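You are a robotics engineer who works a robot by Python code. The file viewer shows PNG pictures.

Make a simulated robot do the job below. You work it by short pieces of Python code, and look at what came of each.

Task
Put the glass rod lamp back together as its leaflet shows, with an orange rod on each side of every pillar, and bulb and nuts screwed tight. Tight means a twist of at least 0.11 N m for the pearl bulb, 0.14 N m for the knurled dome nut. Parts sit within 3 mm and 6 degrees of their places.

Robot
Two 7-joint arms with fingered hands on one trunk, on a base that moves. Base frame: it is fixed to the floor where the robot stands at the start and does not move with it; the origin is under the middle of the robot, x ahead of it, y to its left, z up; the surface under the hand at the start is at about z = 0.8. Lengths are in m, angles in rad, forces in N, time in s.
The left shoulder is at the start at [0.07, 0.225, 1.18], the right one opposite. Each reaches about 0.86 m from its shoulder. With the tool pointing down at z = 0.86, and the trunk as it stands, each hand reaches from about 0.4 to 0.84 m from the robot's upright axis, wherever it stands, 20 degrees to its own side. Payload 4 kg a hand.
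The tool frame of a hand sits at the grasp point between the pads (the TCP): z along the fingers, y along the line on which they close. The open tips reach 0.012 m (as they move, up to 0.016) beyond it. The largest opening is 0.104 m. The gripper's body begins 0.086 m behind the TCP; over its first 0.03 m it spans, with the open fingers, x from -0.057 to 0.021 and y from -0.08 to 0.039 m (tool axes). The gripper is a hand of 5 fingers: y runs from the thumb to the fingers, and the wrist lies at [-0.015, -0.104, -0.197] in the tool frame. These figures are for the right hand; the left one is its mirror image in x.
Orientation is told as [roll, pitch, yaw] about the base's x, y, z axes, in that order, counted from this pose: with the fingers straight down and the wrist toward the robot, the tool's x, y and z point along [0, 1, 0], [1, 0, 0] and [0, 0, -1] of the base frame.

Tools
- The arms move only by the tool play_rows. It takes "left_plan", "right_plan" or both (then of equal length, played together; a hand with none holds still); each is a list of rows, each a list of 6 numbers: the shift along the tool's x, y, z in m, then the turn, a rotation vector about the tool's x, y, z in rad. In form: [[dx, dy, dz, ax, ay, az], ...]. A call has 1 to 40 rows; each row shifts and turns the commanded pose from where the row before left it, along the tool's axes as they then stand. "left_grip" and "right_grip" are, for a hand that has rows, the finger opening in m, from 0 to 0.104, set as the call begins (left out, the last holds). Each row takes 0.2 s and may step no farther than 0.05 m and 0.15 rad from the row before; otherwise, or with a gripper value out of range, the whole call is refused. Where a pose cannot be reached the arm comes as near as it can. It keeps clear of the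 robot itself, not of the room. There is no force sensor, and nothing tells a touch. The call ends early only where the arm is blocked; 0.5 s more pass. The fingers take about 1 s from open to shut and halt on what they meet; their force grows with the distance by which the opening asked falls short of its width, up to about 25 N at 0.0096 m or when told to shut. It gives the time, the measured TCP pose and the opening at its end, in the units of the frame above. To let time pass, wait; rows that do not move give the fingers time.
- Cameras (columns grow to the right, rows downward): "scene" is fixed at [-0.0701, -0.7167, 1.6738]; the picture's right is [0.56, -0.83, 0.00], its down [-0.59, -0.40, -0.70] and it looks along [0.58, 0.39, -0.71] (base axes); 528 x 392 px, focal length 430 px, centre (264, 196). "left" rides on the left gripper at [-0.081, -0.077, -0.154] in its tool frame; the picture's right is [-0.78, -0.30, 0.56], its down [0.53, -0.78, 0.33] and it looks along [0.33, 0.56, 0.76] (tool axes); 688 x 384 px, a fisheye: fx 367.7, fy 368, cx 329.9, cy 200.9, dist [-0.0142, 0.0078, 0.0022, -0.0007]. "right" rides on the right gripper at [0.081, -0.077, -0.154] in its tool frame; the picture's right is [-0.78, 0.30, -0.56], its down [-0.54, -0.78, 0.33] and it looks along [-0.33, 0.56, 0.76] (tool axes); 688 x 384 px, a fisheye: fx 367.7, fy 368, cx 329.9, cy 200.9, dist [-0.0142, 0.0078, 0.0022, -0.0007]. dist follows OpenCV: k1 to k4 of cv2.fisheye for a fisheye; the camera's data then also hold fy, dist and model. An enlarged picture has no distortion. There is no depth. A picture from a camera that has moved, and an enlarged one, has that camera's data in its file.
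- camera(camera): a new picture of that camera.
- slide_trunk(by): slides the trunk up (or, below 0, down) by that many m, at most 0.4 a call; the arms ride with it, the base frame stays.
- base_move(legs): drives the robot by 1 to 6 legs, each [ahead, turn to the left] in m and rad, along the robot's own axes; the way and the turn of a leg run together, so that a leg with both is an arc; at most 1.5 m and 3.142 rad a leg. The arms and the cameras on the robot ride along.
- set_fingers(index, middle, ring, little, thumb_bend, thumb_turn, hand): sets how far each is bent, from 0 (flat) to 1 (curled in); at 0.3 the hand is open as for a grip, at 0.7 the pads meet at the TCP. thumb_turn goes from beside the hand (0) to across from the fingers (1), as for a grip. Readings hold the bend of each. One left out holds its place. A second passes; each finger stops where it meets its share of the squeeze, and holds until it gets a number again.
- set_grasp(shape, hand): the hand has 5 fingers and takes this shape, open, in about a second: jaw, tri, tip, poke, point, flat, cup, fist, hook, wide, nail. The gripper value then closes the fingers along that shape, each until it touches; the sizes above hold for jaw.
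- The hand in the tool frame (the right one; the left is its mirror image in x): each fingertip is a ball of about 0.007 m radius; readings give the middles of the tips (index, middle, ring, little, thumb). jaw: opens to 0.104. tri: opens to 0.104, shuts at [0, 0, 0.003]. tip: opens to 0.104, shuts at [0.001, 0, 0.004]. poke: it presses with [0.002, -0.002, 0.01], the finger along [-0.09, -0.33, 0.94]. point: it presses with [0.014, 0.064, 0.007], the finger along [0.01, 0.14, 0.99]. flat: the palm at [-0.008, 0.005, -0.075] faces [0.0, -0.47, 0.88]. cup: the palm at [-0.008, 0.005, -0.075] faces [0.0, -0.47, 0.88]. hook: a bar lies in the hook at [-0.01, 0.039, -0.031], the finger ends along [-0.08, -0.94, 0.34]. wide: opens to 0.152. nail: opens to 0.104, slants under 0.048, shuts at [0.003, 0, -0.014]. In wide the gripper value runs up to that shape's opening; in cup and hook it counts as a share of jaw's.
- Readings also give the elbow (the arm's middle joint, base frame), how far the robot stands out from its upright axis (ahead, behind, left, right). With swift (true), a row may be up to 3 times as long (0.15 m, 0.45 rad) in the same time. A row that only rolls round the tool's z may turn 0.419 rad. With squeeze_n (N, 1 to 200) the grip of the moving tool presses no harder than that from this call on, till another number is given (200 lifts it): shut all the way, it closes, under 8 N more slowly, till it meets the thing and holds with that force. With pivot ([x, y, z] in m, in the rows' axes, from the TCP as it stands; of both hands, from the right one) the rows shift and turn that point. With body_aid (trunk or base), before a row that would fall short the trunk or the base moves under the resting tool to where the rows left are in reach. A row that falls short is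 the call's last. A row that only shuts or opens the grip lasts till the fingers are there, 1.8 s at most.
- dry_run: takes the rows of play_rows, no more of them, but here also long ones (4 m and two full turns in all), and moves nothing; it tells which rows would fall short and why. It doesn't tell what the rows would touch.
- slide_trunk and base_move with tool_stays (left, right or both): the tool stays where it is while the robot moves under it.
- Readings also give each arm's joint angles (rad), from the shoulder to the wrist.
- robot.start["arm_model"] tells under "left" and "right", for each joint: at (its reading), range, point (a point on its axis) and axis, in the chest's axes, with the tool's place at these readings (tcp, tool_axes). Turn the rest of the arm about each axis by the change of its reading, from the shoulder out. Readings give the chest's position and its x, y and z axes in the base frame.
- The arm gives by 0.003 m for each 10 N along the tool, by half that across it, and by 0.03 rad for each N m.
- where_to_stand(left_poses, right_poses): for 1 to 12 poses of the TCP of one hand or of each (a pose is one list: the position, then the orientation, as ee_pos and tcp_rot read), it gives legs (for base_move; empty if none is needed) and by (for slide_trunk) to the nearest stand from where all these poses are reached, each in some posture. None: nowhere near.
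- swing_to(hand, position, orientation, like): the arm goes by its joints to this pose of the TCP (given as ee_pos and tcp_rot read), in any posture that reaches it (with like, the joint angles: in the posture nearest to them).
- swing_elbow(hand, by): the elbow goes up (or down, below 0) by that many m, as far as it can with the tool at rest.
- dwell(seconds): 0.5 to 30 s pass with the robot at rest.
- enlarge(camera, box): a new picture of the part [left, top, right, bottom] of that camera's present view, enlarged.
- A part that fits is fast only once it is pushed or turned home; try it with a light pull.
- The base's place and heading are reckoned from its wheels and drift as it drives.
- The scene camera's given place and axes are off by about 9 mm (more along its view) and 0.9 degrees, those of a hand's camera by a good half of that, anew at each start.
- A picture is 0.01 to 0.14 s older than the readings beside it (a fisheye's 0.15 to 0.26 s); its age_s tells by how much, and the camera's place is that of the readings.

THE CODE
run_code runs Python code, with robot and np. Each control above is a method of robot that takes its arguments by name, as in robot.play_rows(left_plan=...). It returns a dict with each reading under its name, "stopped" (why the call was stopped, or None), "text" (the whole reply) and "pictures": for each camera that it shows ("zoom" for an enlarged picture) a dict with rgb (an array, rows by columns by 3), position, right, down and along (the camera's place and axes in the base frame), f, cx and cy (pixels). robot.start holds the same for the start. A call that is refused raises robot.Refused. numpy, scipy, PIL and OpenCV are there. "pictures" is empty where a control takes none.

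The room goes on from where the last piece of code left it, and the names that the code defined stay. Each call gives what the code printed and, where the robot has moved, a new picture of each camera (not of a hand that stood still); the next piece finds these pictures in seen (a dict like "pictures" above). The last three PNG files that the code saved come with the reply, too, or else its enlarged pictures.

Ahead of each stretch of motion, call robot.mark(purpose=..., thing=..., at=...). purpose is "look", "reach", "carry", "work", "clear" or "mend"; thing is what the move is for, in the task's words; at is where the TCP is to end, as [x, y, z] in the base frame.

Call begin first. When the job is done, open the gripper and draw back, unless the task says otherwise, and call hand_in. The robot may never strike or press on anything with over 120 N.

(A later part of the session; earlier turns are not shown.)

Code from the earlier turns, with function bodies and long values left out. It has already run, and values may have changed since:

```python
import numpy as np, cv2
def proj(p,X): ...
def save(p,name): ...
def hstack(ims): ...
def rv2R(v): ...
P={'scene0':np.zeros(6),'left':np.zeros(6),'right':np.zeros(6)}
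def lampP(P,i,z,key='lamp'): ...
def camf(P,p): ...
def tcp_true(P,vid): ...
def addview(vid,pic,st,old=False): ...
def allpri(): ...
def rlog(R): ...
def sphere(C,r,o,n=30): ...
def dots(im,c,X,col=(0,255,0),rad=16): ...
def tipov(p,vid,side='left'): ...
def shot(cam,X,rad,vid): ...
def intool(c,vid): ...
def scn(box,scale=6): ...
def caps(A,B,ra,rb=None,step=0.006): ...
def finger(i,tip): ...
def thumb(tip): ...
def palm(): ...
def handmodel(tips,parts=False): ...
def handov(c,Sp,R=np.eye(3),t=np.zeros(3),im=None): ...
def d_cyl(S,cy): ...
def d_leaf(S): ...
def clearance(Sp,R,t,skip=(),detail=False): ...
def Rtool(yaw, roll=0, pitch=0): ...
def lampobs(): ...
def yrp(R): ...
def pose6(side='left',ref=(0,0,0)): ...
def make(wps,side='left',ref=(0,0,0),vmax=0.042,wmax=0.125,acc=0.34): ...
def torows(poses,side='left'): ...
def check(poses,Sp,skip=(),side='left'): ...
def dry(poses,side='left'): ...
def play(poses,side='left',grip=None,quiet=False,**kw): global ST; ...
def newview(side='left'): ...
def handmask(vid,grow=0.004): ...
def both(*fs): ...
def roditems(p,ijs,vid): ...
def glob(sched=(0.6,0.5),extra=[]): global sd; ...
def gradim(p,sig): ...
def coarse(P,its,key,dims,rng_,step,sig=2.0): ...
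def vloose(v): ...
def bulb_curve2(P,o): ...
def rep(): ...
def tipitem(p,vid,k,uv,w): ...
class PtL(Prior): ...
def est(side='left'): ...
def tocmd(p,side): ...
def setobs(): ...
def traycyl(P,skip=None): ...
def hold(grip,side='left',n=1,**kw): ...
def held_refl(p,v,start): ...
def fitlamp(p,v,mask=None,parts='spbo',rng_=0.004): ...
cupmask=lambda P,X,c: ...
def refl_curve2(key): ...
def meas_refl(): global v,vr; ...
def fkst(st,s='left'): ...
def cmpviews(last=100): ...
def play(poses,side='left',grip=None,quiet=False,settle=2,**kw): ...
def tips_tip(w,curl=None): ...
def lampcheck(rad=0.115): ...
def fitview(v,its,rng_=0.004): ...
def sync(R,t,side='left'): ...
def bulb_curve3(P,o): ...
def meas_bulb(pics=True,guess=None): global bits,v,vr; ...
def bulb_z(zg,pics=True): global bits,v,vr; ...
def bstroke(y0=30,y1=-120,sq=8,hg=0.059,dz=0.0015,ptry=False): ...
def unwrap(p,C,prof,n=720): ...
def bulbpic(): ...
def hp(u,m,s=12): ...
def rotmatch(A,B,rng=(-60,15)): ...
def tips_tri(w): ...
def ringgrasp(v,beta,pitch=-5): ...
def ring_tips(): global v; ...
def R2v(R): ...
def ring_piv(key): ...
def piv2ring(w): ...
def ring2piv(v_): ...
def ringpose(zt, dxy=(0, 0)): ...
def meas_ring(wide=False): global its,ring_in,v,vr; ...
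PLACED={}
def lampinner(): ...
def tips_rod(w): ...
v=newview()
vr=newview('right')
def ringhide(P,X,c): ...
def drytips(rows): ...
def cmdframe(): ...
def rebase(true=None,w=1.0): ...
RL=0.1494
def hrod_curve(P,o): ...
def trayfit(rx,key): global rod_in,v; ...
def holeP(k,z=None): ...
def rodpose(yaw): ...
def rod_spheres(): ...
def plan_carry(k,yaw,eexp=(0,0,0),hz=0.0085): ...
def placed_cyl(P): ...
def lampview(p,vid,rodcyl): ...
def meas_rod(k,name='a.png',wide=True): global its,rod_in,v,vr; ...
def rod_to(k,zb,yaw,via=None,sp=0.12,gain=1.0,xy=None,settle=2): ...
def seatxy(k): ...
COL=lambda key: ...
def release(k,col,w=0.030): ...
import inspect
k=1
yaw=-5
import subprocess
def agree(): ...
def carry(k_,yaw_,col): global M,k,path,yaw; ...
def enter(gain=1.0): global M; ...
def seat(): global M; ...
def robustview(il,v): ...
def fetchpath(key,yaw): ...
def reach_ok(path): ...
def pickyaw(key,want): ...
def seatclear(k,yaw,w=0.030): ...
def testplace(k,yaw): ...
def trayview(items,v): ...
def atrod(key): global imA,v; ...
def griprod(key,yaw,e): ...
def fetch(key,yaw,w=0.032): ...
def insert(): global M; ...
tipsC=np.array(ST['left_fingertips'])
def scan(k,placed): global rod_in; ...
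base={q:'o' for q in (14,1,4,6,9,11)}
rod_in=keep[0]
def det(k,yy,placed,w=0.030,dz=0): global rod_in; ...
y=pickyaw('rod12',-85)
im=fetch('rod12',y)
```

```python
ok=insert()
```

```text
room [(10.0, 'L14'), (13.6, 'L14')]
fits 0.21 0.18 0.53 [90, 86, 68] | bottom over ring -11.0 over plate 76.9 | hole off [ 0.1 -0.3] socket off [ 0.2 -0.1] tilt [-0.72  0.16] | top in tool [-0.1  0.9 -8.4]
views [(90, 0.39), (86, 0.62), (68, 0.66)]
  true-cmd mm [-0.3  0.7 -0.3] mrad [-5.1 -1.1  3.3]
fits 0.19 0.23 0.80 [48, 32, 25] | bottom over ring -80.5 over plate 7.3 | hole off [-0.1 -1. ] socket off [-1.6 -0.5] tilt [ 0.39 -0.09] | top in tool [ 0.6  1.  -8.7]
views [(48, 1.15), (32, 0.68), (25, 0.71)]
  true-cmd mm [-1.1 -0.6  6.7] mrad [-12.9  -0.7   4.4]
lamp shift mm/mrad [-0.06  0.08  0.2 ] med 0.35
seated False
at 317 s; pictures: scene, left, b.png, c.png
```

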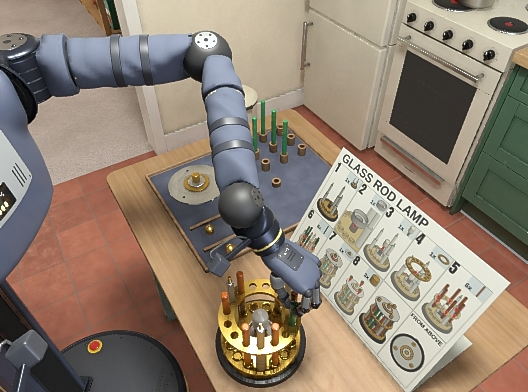

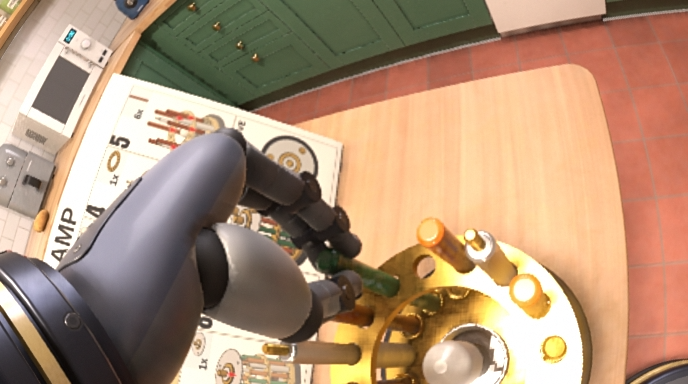

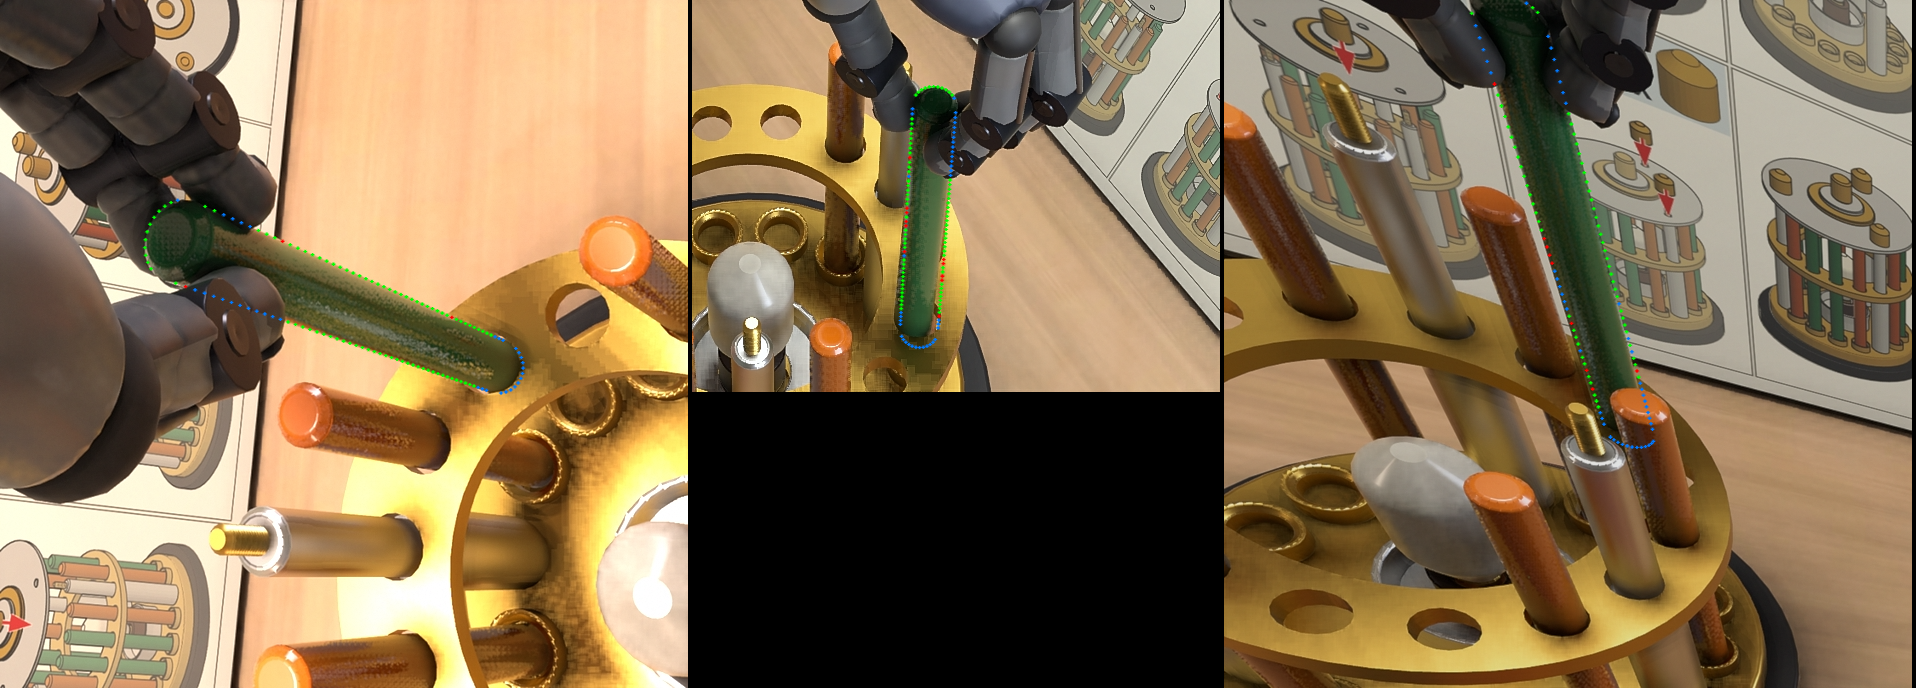

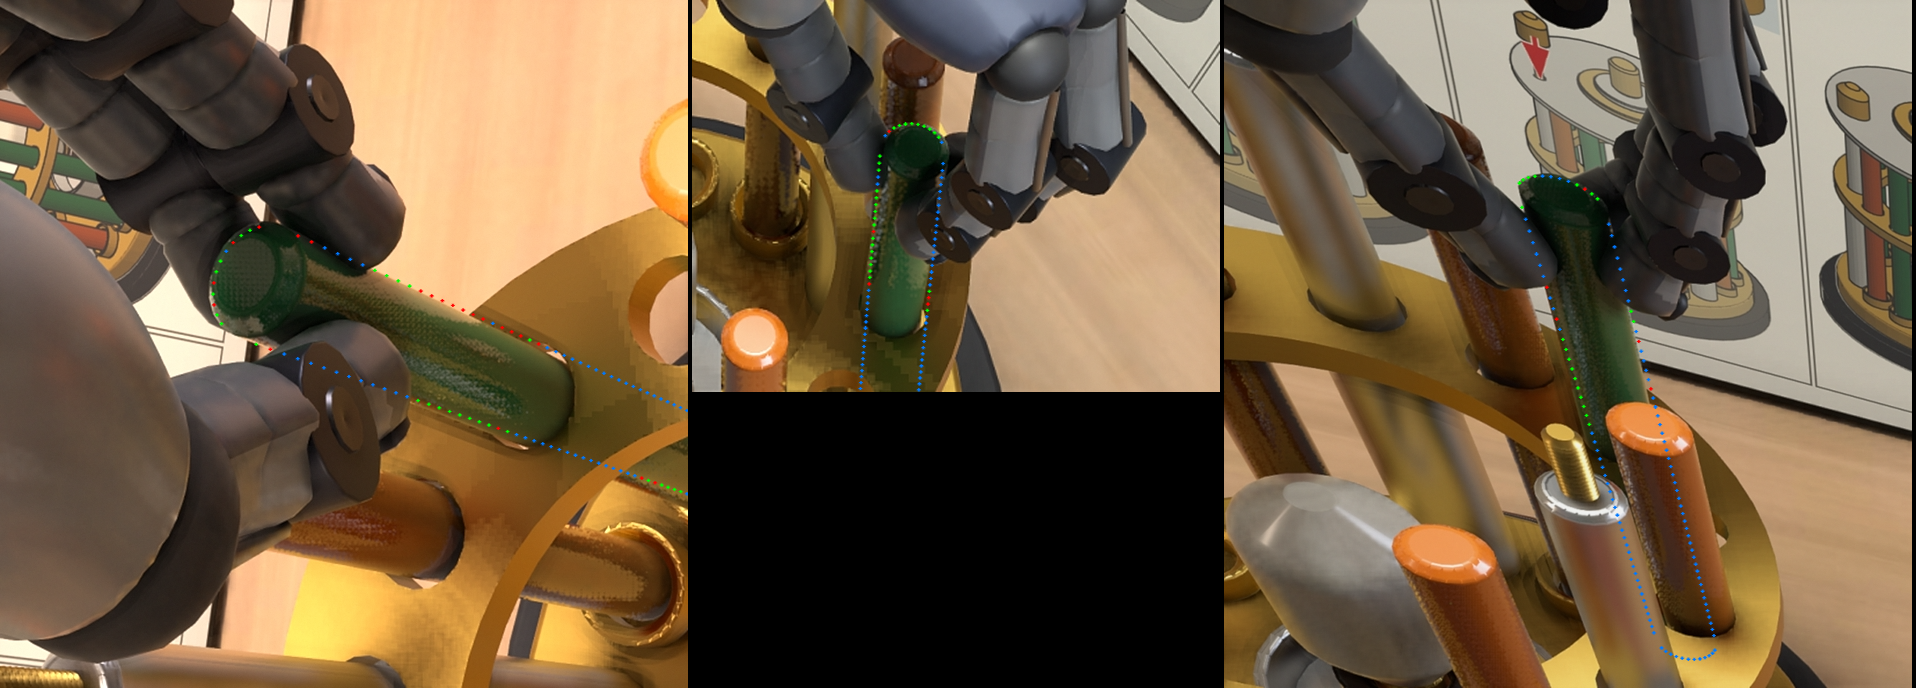

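```python
def footpics(k):
    s=lampP(P,k,0.838); ims=[]
    for cam,vid in (('left',v),('scene',v),('right',vr)):
        try: p=shot(cam,s+[0,0,0.005],0.024,vid)
        except Exception as e: continue
        c=camf(P,p); im=p['rgb'].copy(); a=np.linspace(0,2*np.pi,25)
        X=[np.r_[s[:2],0.8365]+np.c_[np.cos(a),np.sin(a),0*a]*0.0078]
        w=P['trod']; zz=rv2R([w[3],w[4],0])[:,2]; Xr=hrod_curve({'hrod':np.r_[w[:3]-RL*zz,w[3:]],'rodd':P['rodd']},c['position'])[0]
        for XX,col in ((X[0],(0,255,255)),(Xr,(255,0,255))):
            for u in proj(c,XX):
                if abs(u).max()<3000: cv2.circle(im,tuple(int(q) for q in np.round(u)),1,col,-1)
        ims.append(im)
    return hstack(ims)
save(footpics(k),'a.png'); print(P['ld'] if 'ld' in P else [q for q in P if q.startswith('l')], ST['left_fingertips'])
```

```text
[0.011  0.0104 0.007  0.003  0.0128 0.0085 0.0814 0.0946] [[-0.0079, 0.0087, 0.0038], [0.008, 0.0095, 0.0027], [0.0249, -0.0042, -0.0655], [0.0366, -0.0053, -0.0693], [-0.0011, -0.0108, 0.0013]]
at 317 s; pictures: a.png
```

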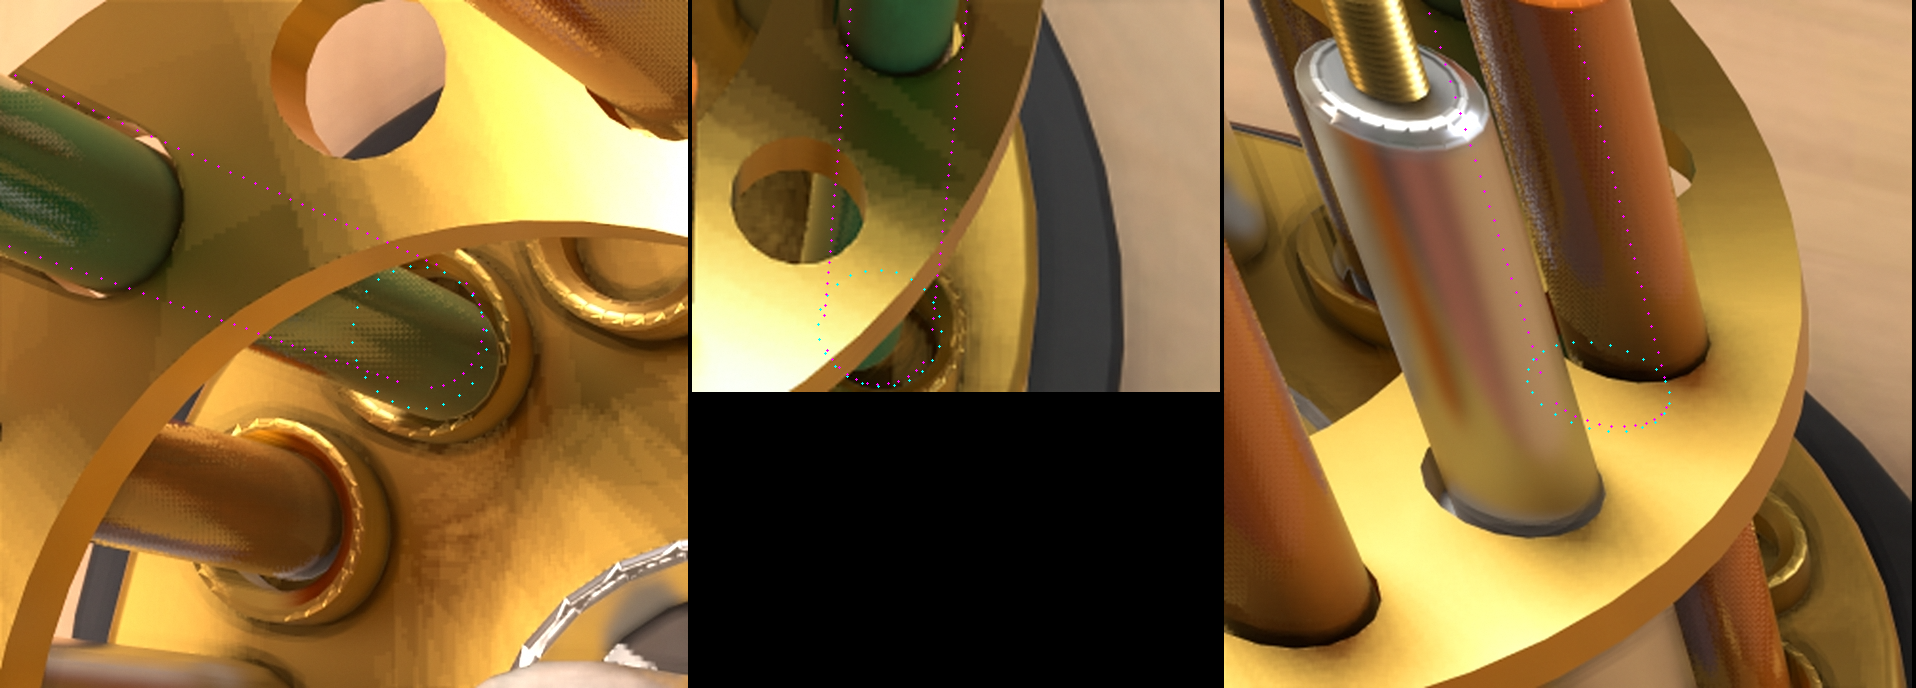

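```python
src=open('/workdir/runs/start0/lib10.py').read()
old="    its=[Item(p_,camf,cur_,['trod'],mask=ex) for p_ in (ph,ps,pr2)]\n"
new=old+"""    extra=[]
    if B[2]<0.87:
        for cam_,vid_ in (('left',v),('scene',v),('right',vr)):
            try: extra.append(shot(cam_,B+[0,0,0.025],0.045,vid_))
            except Exception: pass
        exf=lambda P,X,c:ex(P,X,c)&(X[:,2]<0.905)&(X[:,2]>0.8362)
        its+=[Item(p_,camf,cur_,['trod'],mask=exf) for p_ in extra]
"""
assert old in src
src=src.replace(old,new).replace("for p_ in (ph,ps,pr2)]); out['im2']","for p_ in (ph,ps,pr2)]); out['im']=vstack([out['im'],hstack([overlay(P,its,p_) for p_ in extra])]) if extra else out['im']; out['im2']")
open('/workdir/runs/start0/lib10.py','w').write(src); exec(compile(src,'/workdir/runs/start0/lib10.py','exec'))
M=meas_rod(k,wide=True); agree(); print(rod_in)
```

```text
fits 0.20 0.22 0.58 [51, 38, 37, 29, 0, 0] | bottom over ring -80.1 over plate 7.7 | hole off [-0.3  0.5] socket off [-2.3  3.5] tilt [ 0.77 -1.89] | top in tool [ 0.8  1.8 -9. ]
views [(51, 0.47), (38, 0.6), (37, 0.97), (29, 0.43), (0, None), (0, None)]
(array([-0.0006, -0.0078,  0.1401]), array([ 0.009 ,  0.0639, -0.9979]))
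at 317 s; pictures: a.png
```

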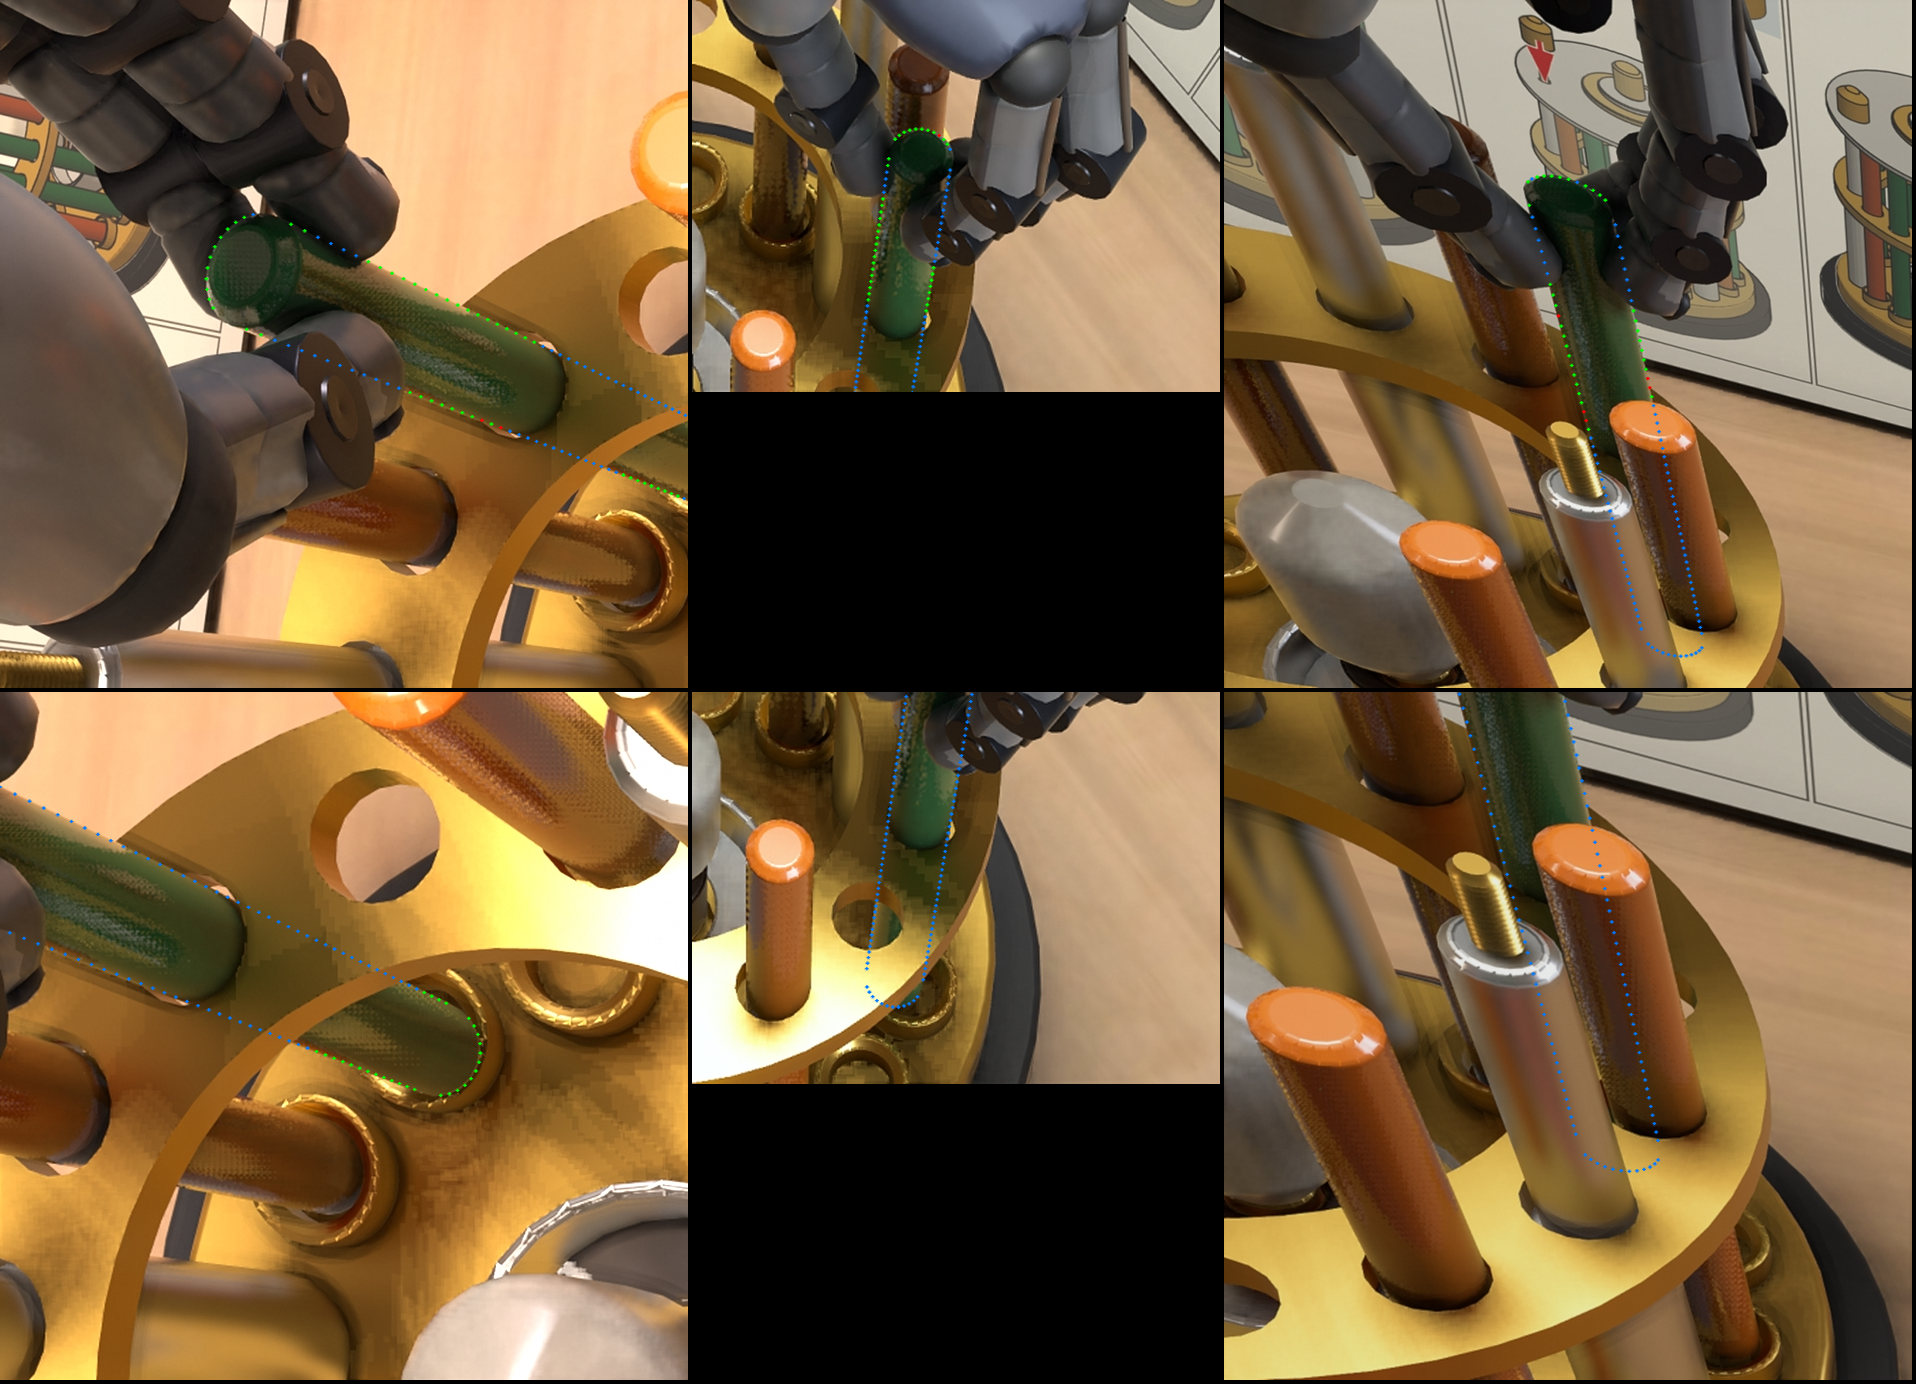

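```python
rebase(None); R,t=est()
robot.mark(purpose='mend',thing='green rod',at=(t+[0,0,0.0105]).tolist())
play([(R,t+[0,0,0.0055]),(R,t+[0,0,0.0105])],settle=3,quiet=True)
M=meas_rod(k,wide=True); agree(); rebase(tcp_true(P,v)); print(rod_in,ST['left_fingertips'])
```

```text
fits 0.20 0.19 0.60 [63, 40, 41, 28, 0, 0] | bottom over ring -76.9 over plate 11.0 | hole off [0.2 2.1] socket off [-2.6  4.7] tilt [ 1.37 -1.55] | top in tool [ 1.   1.7 -7.7]
views [(63, 0.44), (40, 1.16), (41, 0.66), (28, 0.55), (0, None), (0, None)]
  true-cmd mm [-0.   1.7  0.2] mrad [-4.2 -2.   5.1]
(array([-0.0022, -0.0059,  0.1415]), array([ 0.0211,  0.0502, -0.9985])) [[-0.0079, 0.0087, 0.0038], [0.0075, 0.0082, 0.0036], [0.0249, -0.0042, -0.0655], [0.0366, -0.0053, -0.0693], [-0.0008, -0.0123, 0.002]]
at 318 s; pictures: scene, left, a.png
```

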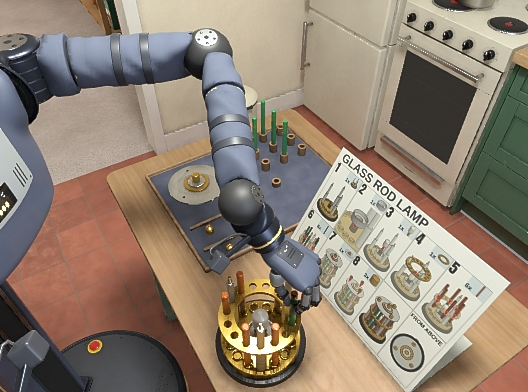

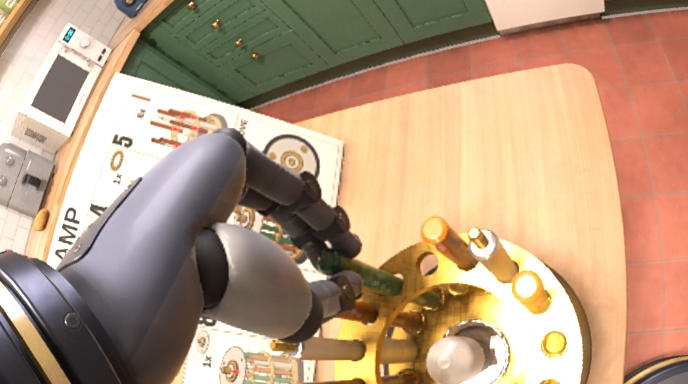

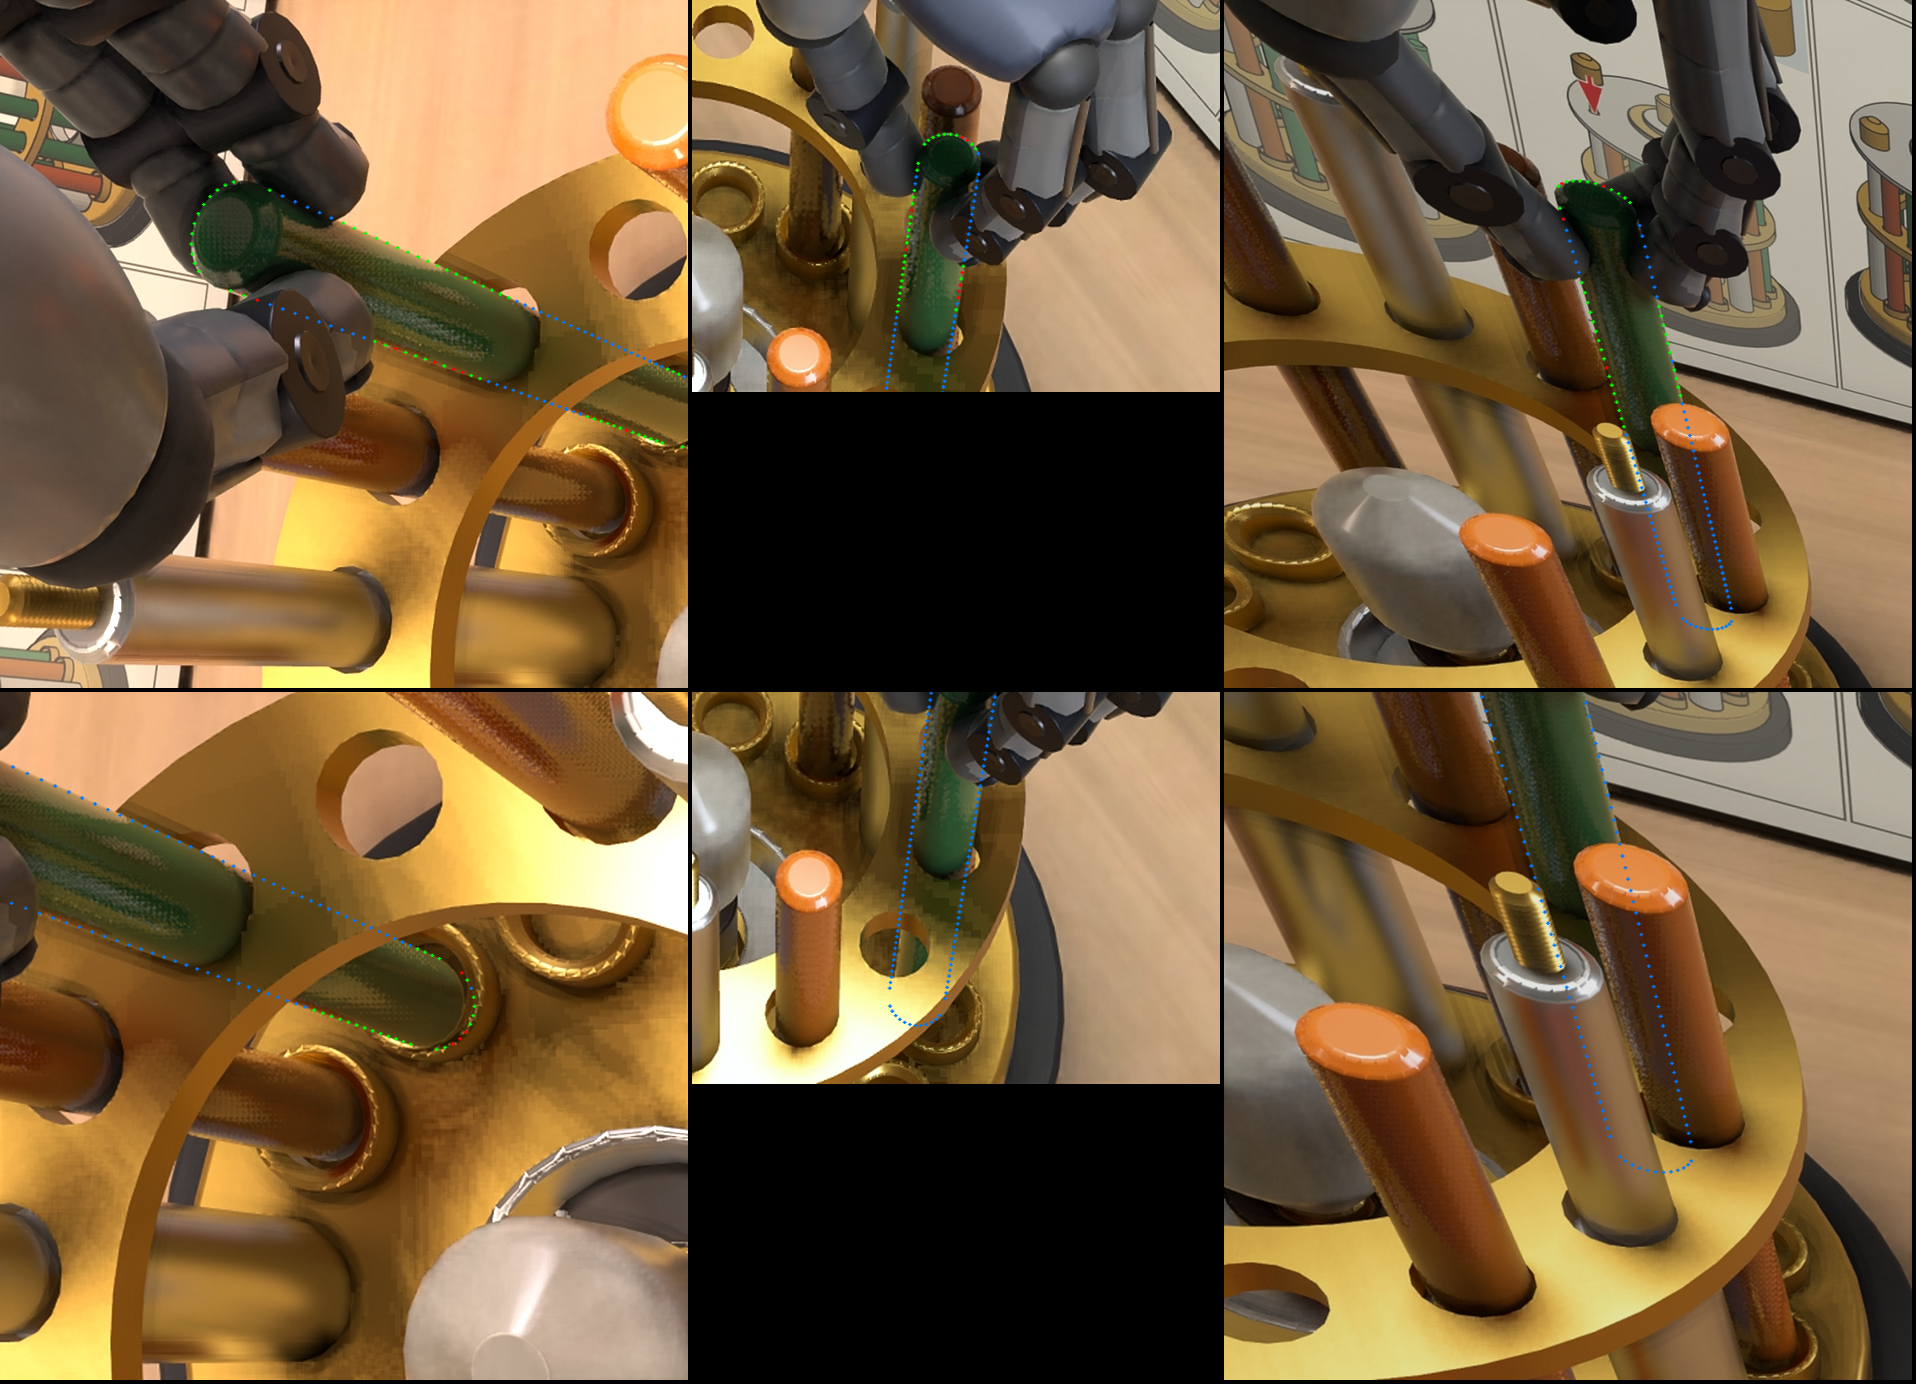

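```python
rod_to(k,0.8395,yaw,xy=seatxy(k),settle=3,sp=0.08)
M=meas_rod(k,wide=True); agree(); rebase(tcp_true(P,v)); print(rod_in)
```

```text
fits 0.19 0.18 0.50 [54, 39, 39, 28, 0, 0] | bottom over ring -78.4 over plate 9.4 | hole off [0.2 1. ] socket off [-0.1  2.7] tilt [-0.41 -0.9 ] | top in tool [ 0.7  1.6 -8. ]
views [(54, 0.36), (39, 0.65), (39, 0.69), (28, 0.28), (0, None), (0, None)]
  true-cmd mm [-0.6  1.7 -0.3] mrad [ 1.8 -1.7  5.6]
(array([-0.0014, -0.0073,  0.1411]), array([ 0.0135,  0.0596, -0.9981]))
at 319 s; pictures: scene, a.png
```

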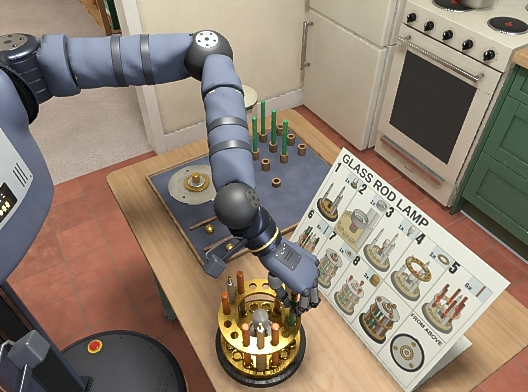

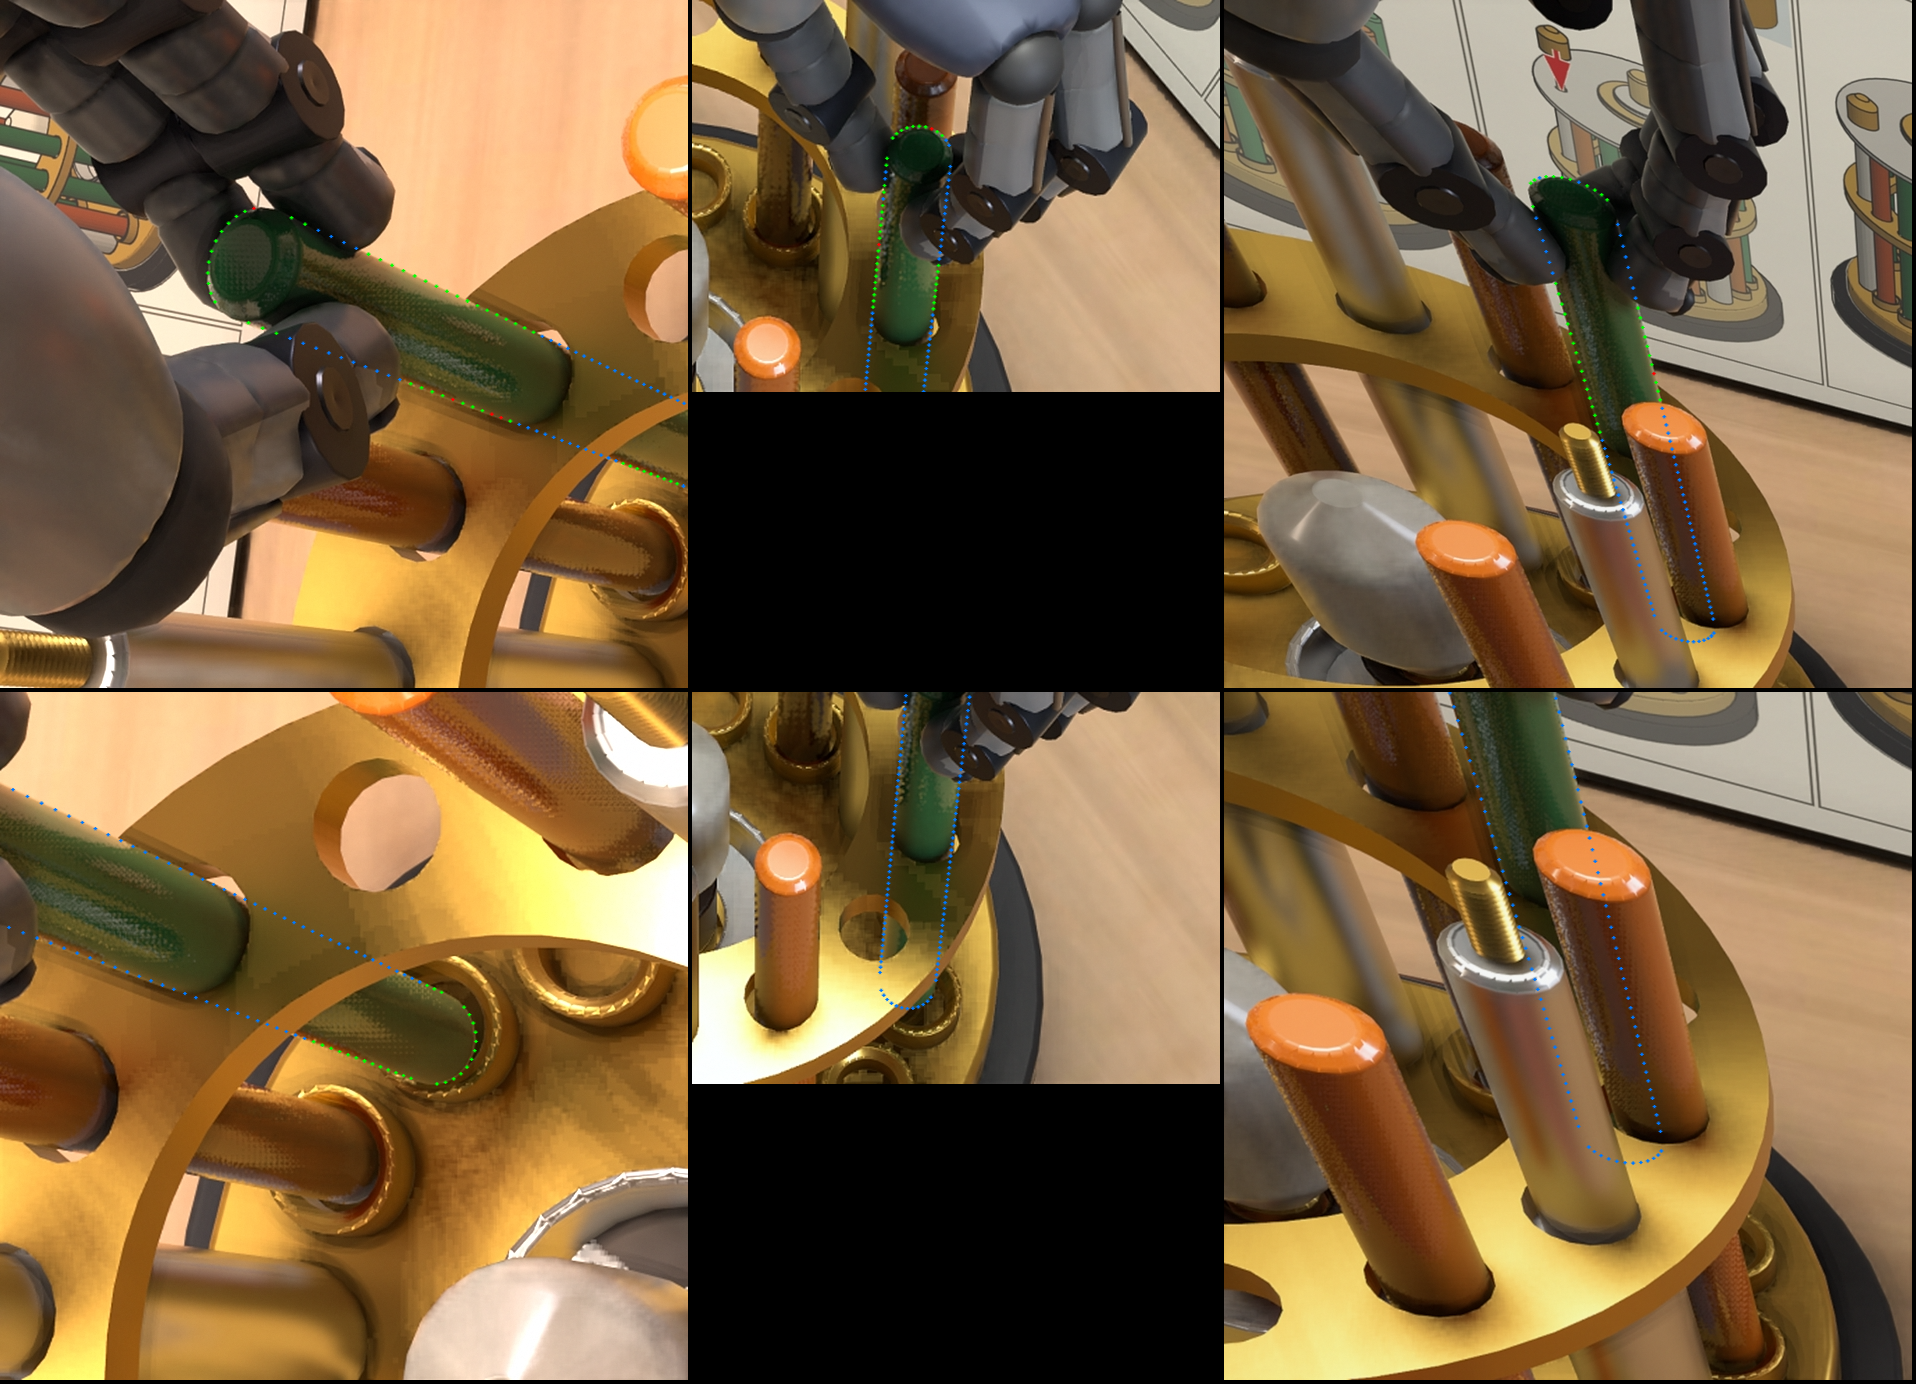

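```python
robot.mark(purpose='carry',thing='green rod',at=holeP(k,0.971).tolist())
rod_to(k,P['lz'][5]+0.0015,yaw,via=0.839,xy=lampP(P,k,0)[:2],settle=2,sp=0.08)
M=meas_rod(k,wide=True); agree(); rebase(tcp_true(P,v)); print(rod_in); _=lampcheck()
```

```text
fits 0.18 0.21 0.55 [45, 33, 34, 14, 2, 0] | bottom over ring -85.6 over plate 2.2 | hole off [ 1.6 -0.9] socket off [ 0.4 -0.7] tilt [0.27 0.12] | top in tool [ 0.7  1.2 -8.1]
views [(45, 0.43), (33, 0.48), (34, 0.66), (14, 0.84), (2, 0.5), (0, None)]
  true-cmd mm [0.5 0.9 0.2] mrad [ 2.7 -2.4  5.7]
(array([-0.0022, -0.0073,  0.141 ]), array([ 0.0194,  0.0568, -0.9982]))
lamp shift mm/mrad [-0.01  0.13  0.65] med 0.32
at 320 s; pictures: scene, left, a.png
```

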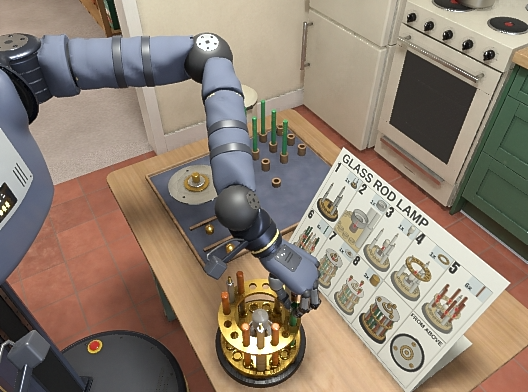

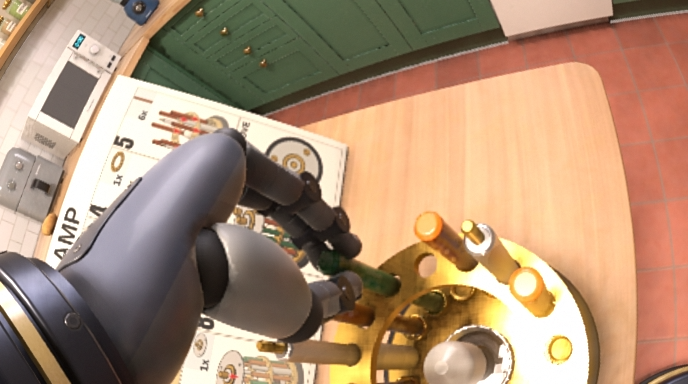

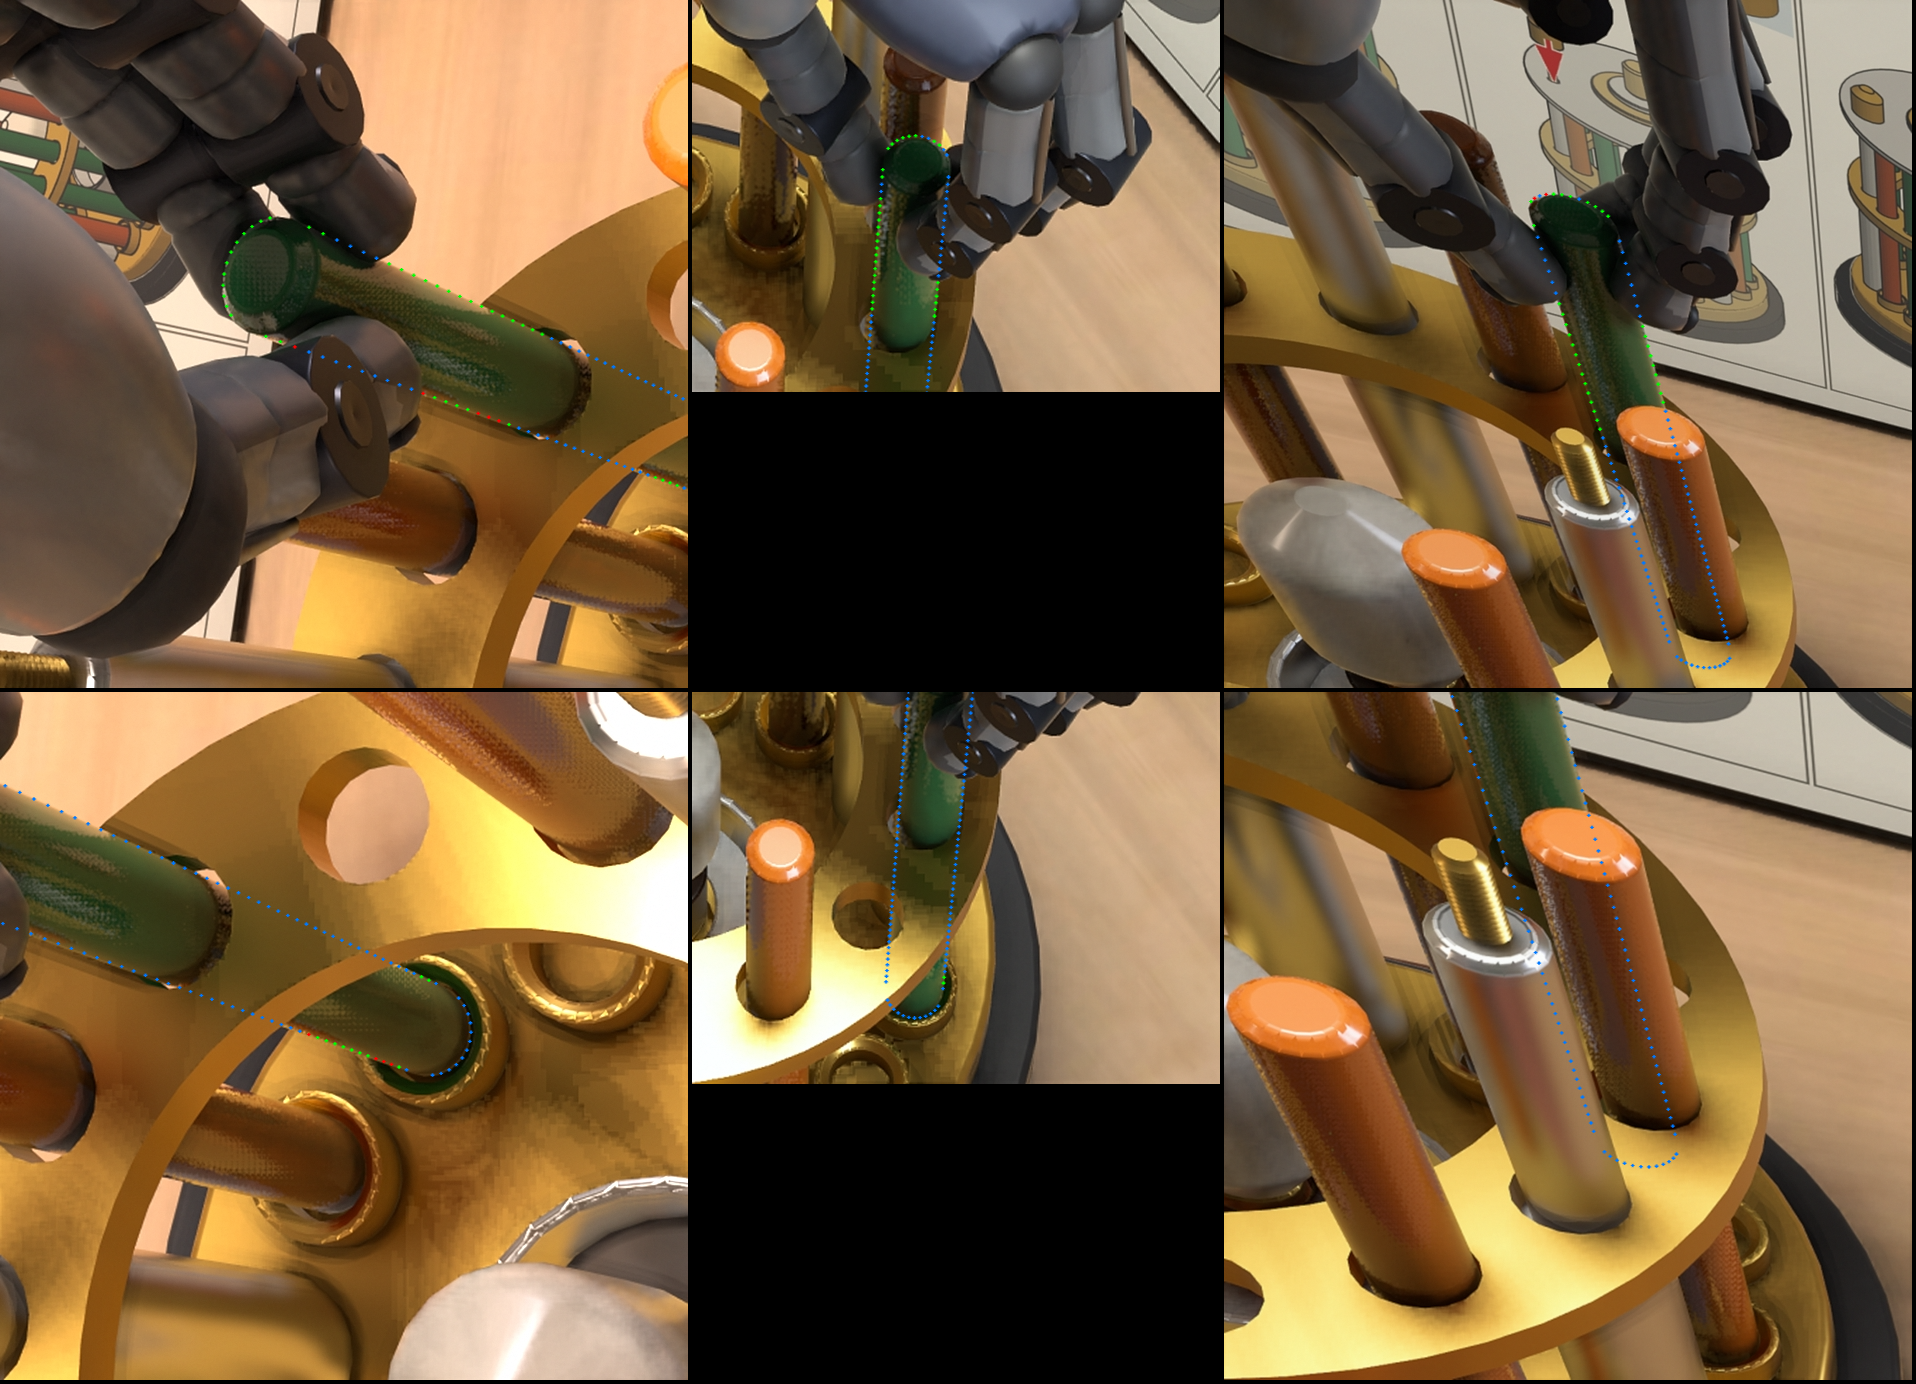

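```python
def enter(gain=1.0):
    global M
    top0=(rod_in[0]+RL*rod_in[1]).copy(); zb=pose6(ref=rod_in[0])[2]; hz=holeP(k)[2]
    rod_to(k,hz-0.012,yaw,via=min(hz+0.003,zb),sp=0.1,gain=gain,settle=2)
    M=meas_rod(k,wide=True,name=None); agree(); rebase(tcp_true(P,v))
    if not(M['B'][2]<hz-0.008 and abs(M['top'][2]-top0[2])<0.002 and np.linalg.norm(M['hole'])<0.0025 and M['fit']<0.75):
        save(M['im'],'b.png'); raise Exception('entry doubtful')
def seat():
    global M
    top0=(rod_in[0]+RL*rod_in[1]).copy()
    rod_to(k,0.8412,yaw,sp=0.35,xy=seatxy(k),settle=2)
    M=meas_rod(k,wide=True,name='b.png'); agree(); rebase(tcp_true(P,v))
    assert M['fit']<0.85 and np.linalg.norm(M['sock'])<0.006
    if np.linalg.norm(M['sock'])>0.0035:
        rod_to(k,0.8395,yaw,xy=lampP(P,k,0)[:2],settle=2,sp=0.08)
        M=meas_rod(k,wide=True,name='b.png'); agree(); rebase(tcp_true(P,v))
        assert M['fit']<0.85 and np.linalg.norm(M['sock'])<0.0035
    rod_to(k,P['lz'][5]+0.001,yaw,via=min(0.839,M['B'][2]),xy=lampP(P,k,0)[:2],settle=2,sp=0.1)
    M=meas_rod(k,wide=True,name='c.png'); agree(); rebase(tcp_true(P,v)); lampcheck()
    return M['B'][2]<P['lz'][5]+0.0035 and abs(M['top'][2]-top0[2])<0.003
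release(13,'green rod')
y=pickyaw('rod11',-95); print(y)
im=fetch('rod11',y); save(im,'a.png')
testplace(12,-95)
```

```text
-45.0
rows 22 min clearance mm 8.7 rod11 row 21
at rod11 fit 0.17 error in tool mm [-0.3  0.6  0.5] q [1.653, 1.66, -2.059, 1.684, -1.944, 0.56, -2.639]
  true-cmd mm [1.2 0.7 0.3] mrad [-3.7 -1.  -2.6]
width 0.0041 [[-0.0087, 0.0081, 0.0041], [0.0086, 0.0077, 0.004], [0.0247, -0.0073, -0.0577], [0.0355, -0.0086, -0.0647], [0.0001, -0.0119, 0.0032]]
tray fit 0.15 rod fit 0.36 bottom in tool [0.0012 0.0011 0.1445] axis [-0.007  -0.0079 -0.9999] top [ 0.0001 -0.0001 -0.0049]
  true-cmd mm [0.1 0.3 0.9] mrad [-4.4 -1.2 -2. ]
carry 26 rows, lift 0.875 cross 1.025 clearance 19.9 L13
12 -95 every row is in reach [(7.3, 'L11'), (15.6, 'L11')]
at 329 s; pictures: scene, left, a.png
```

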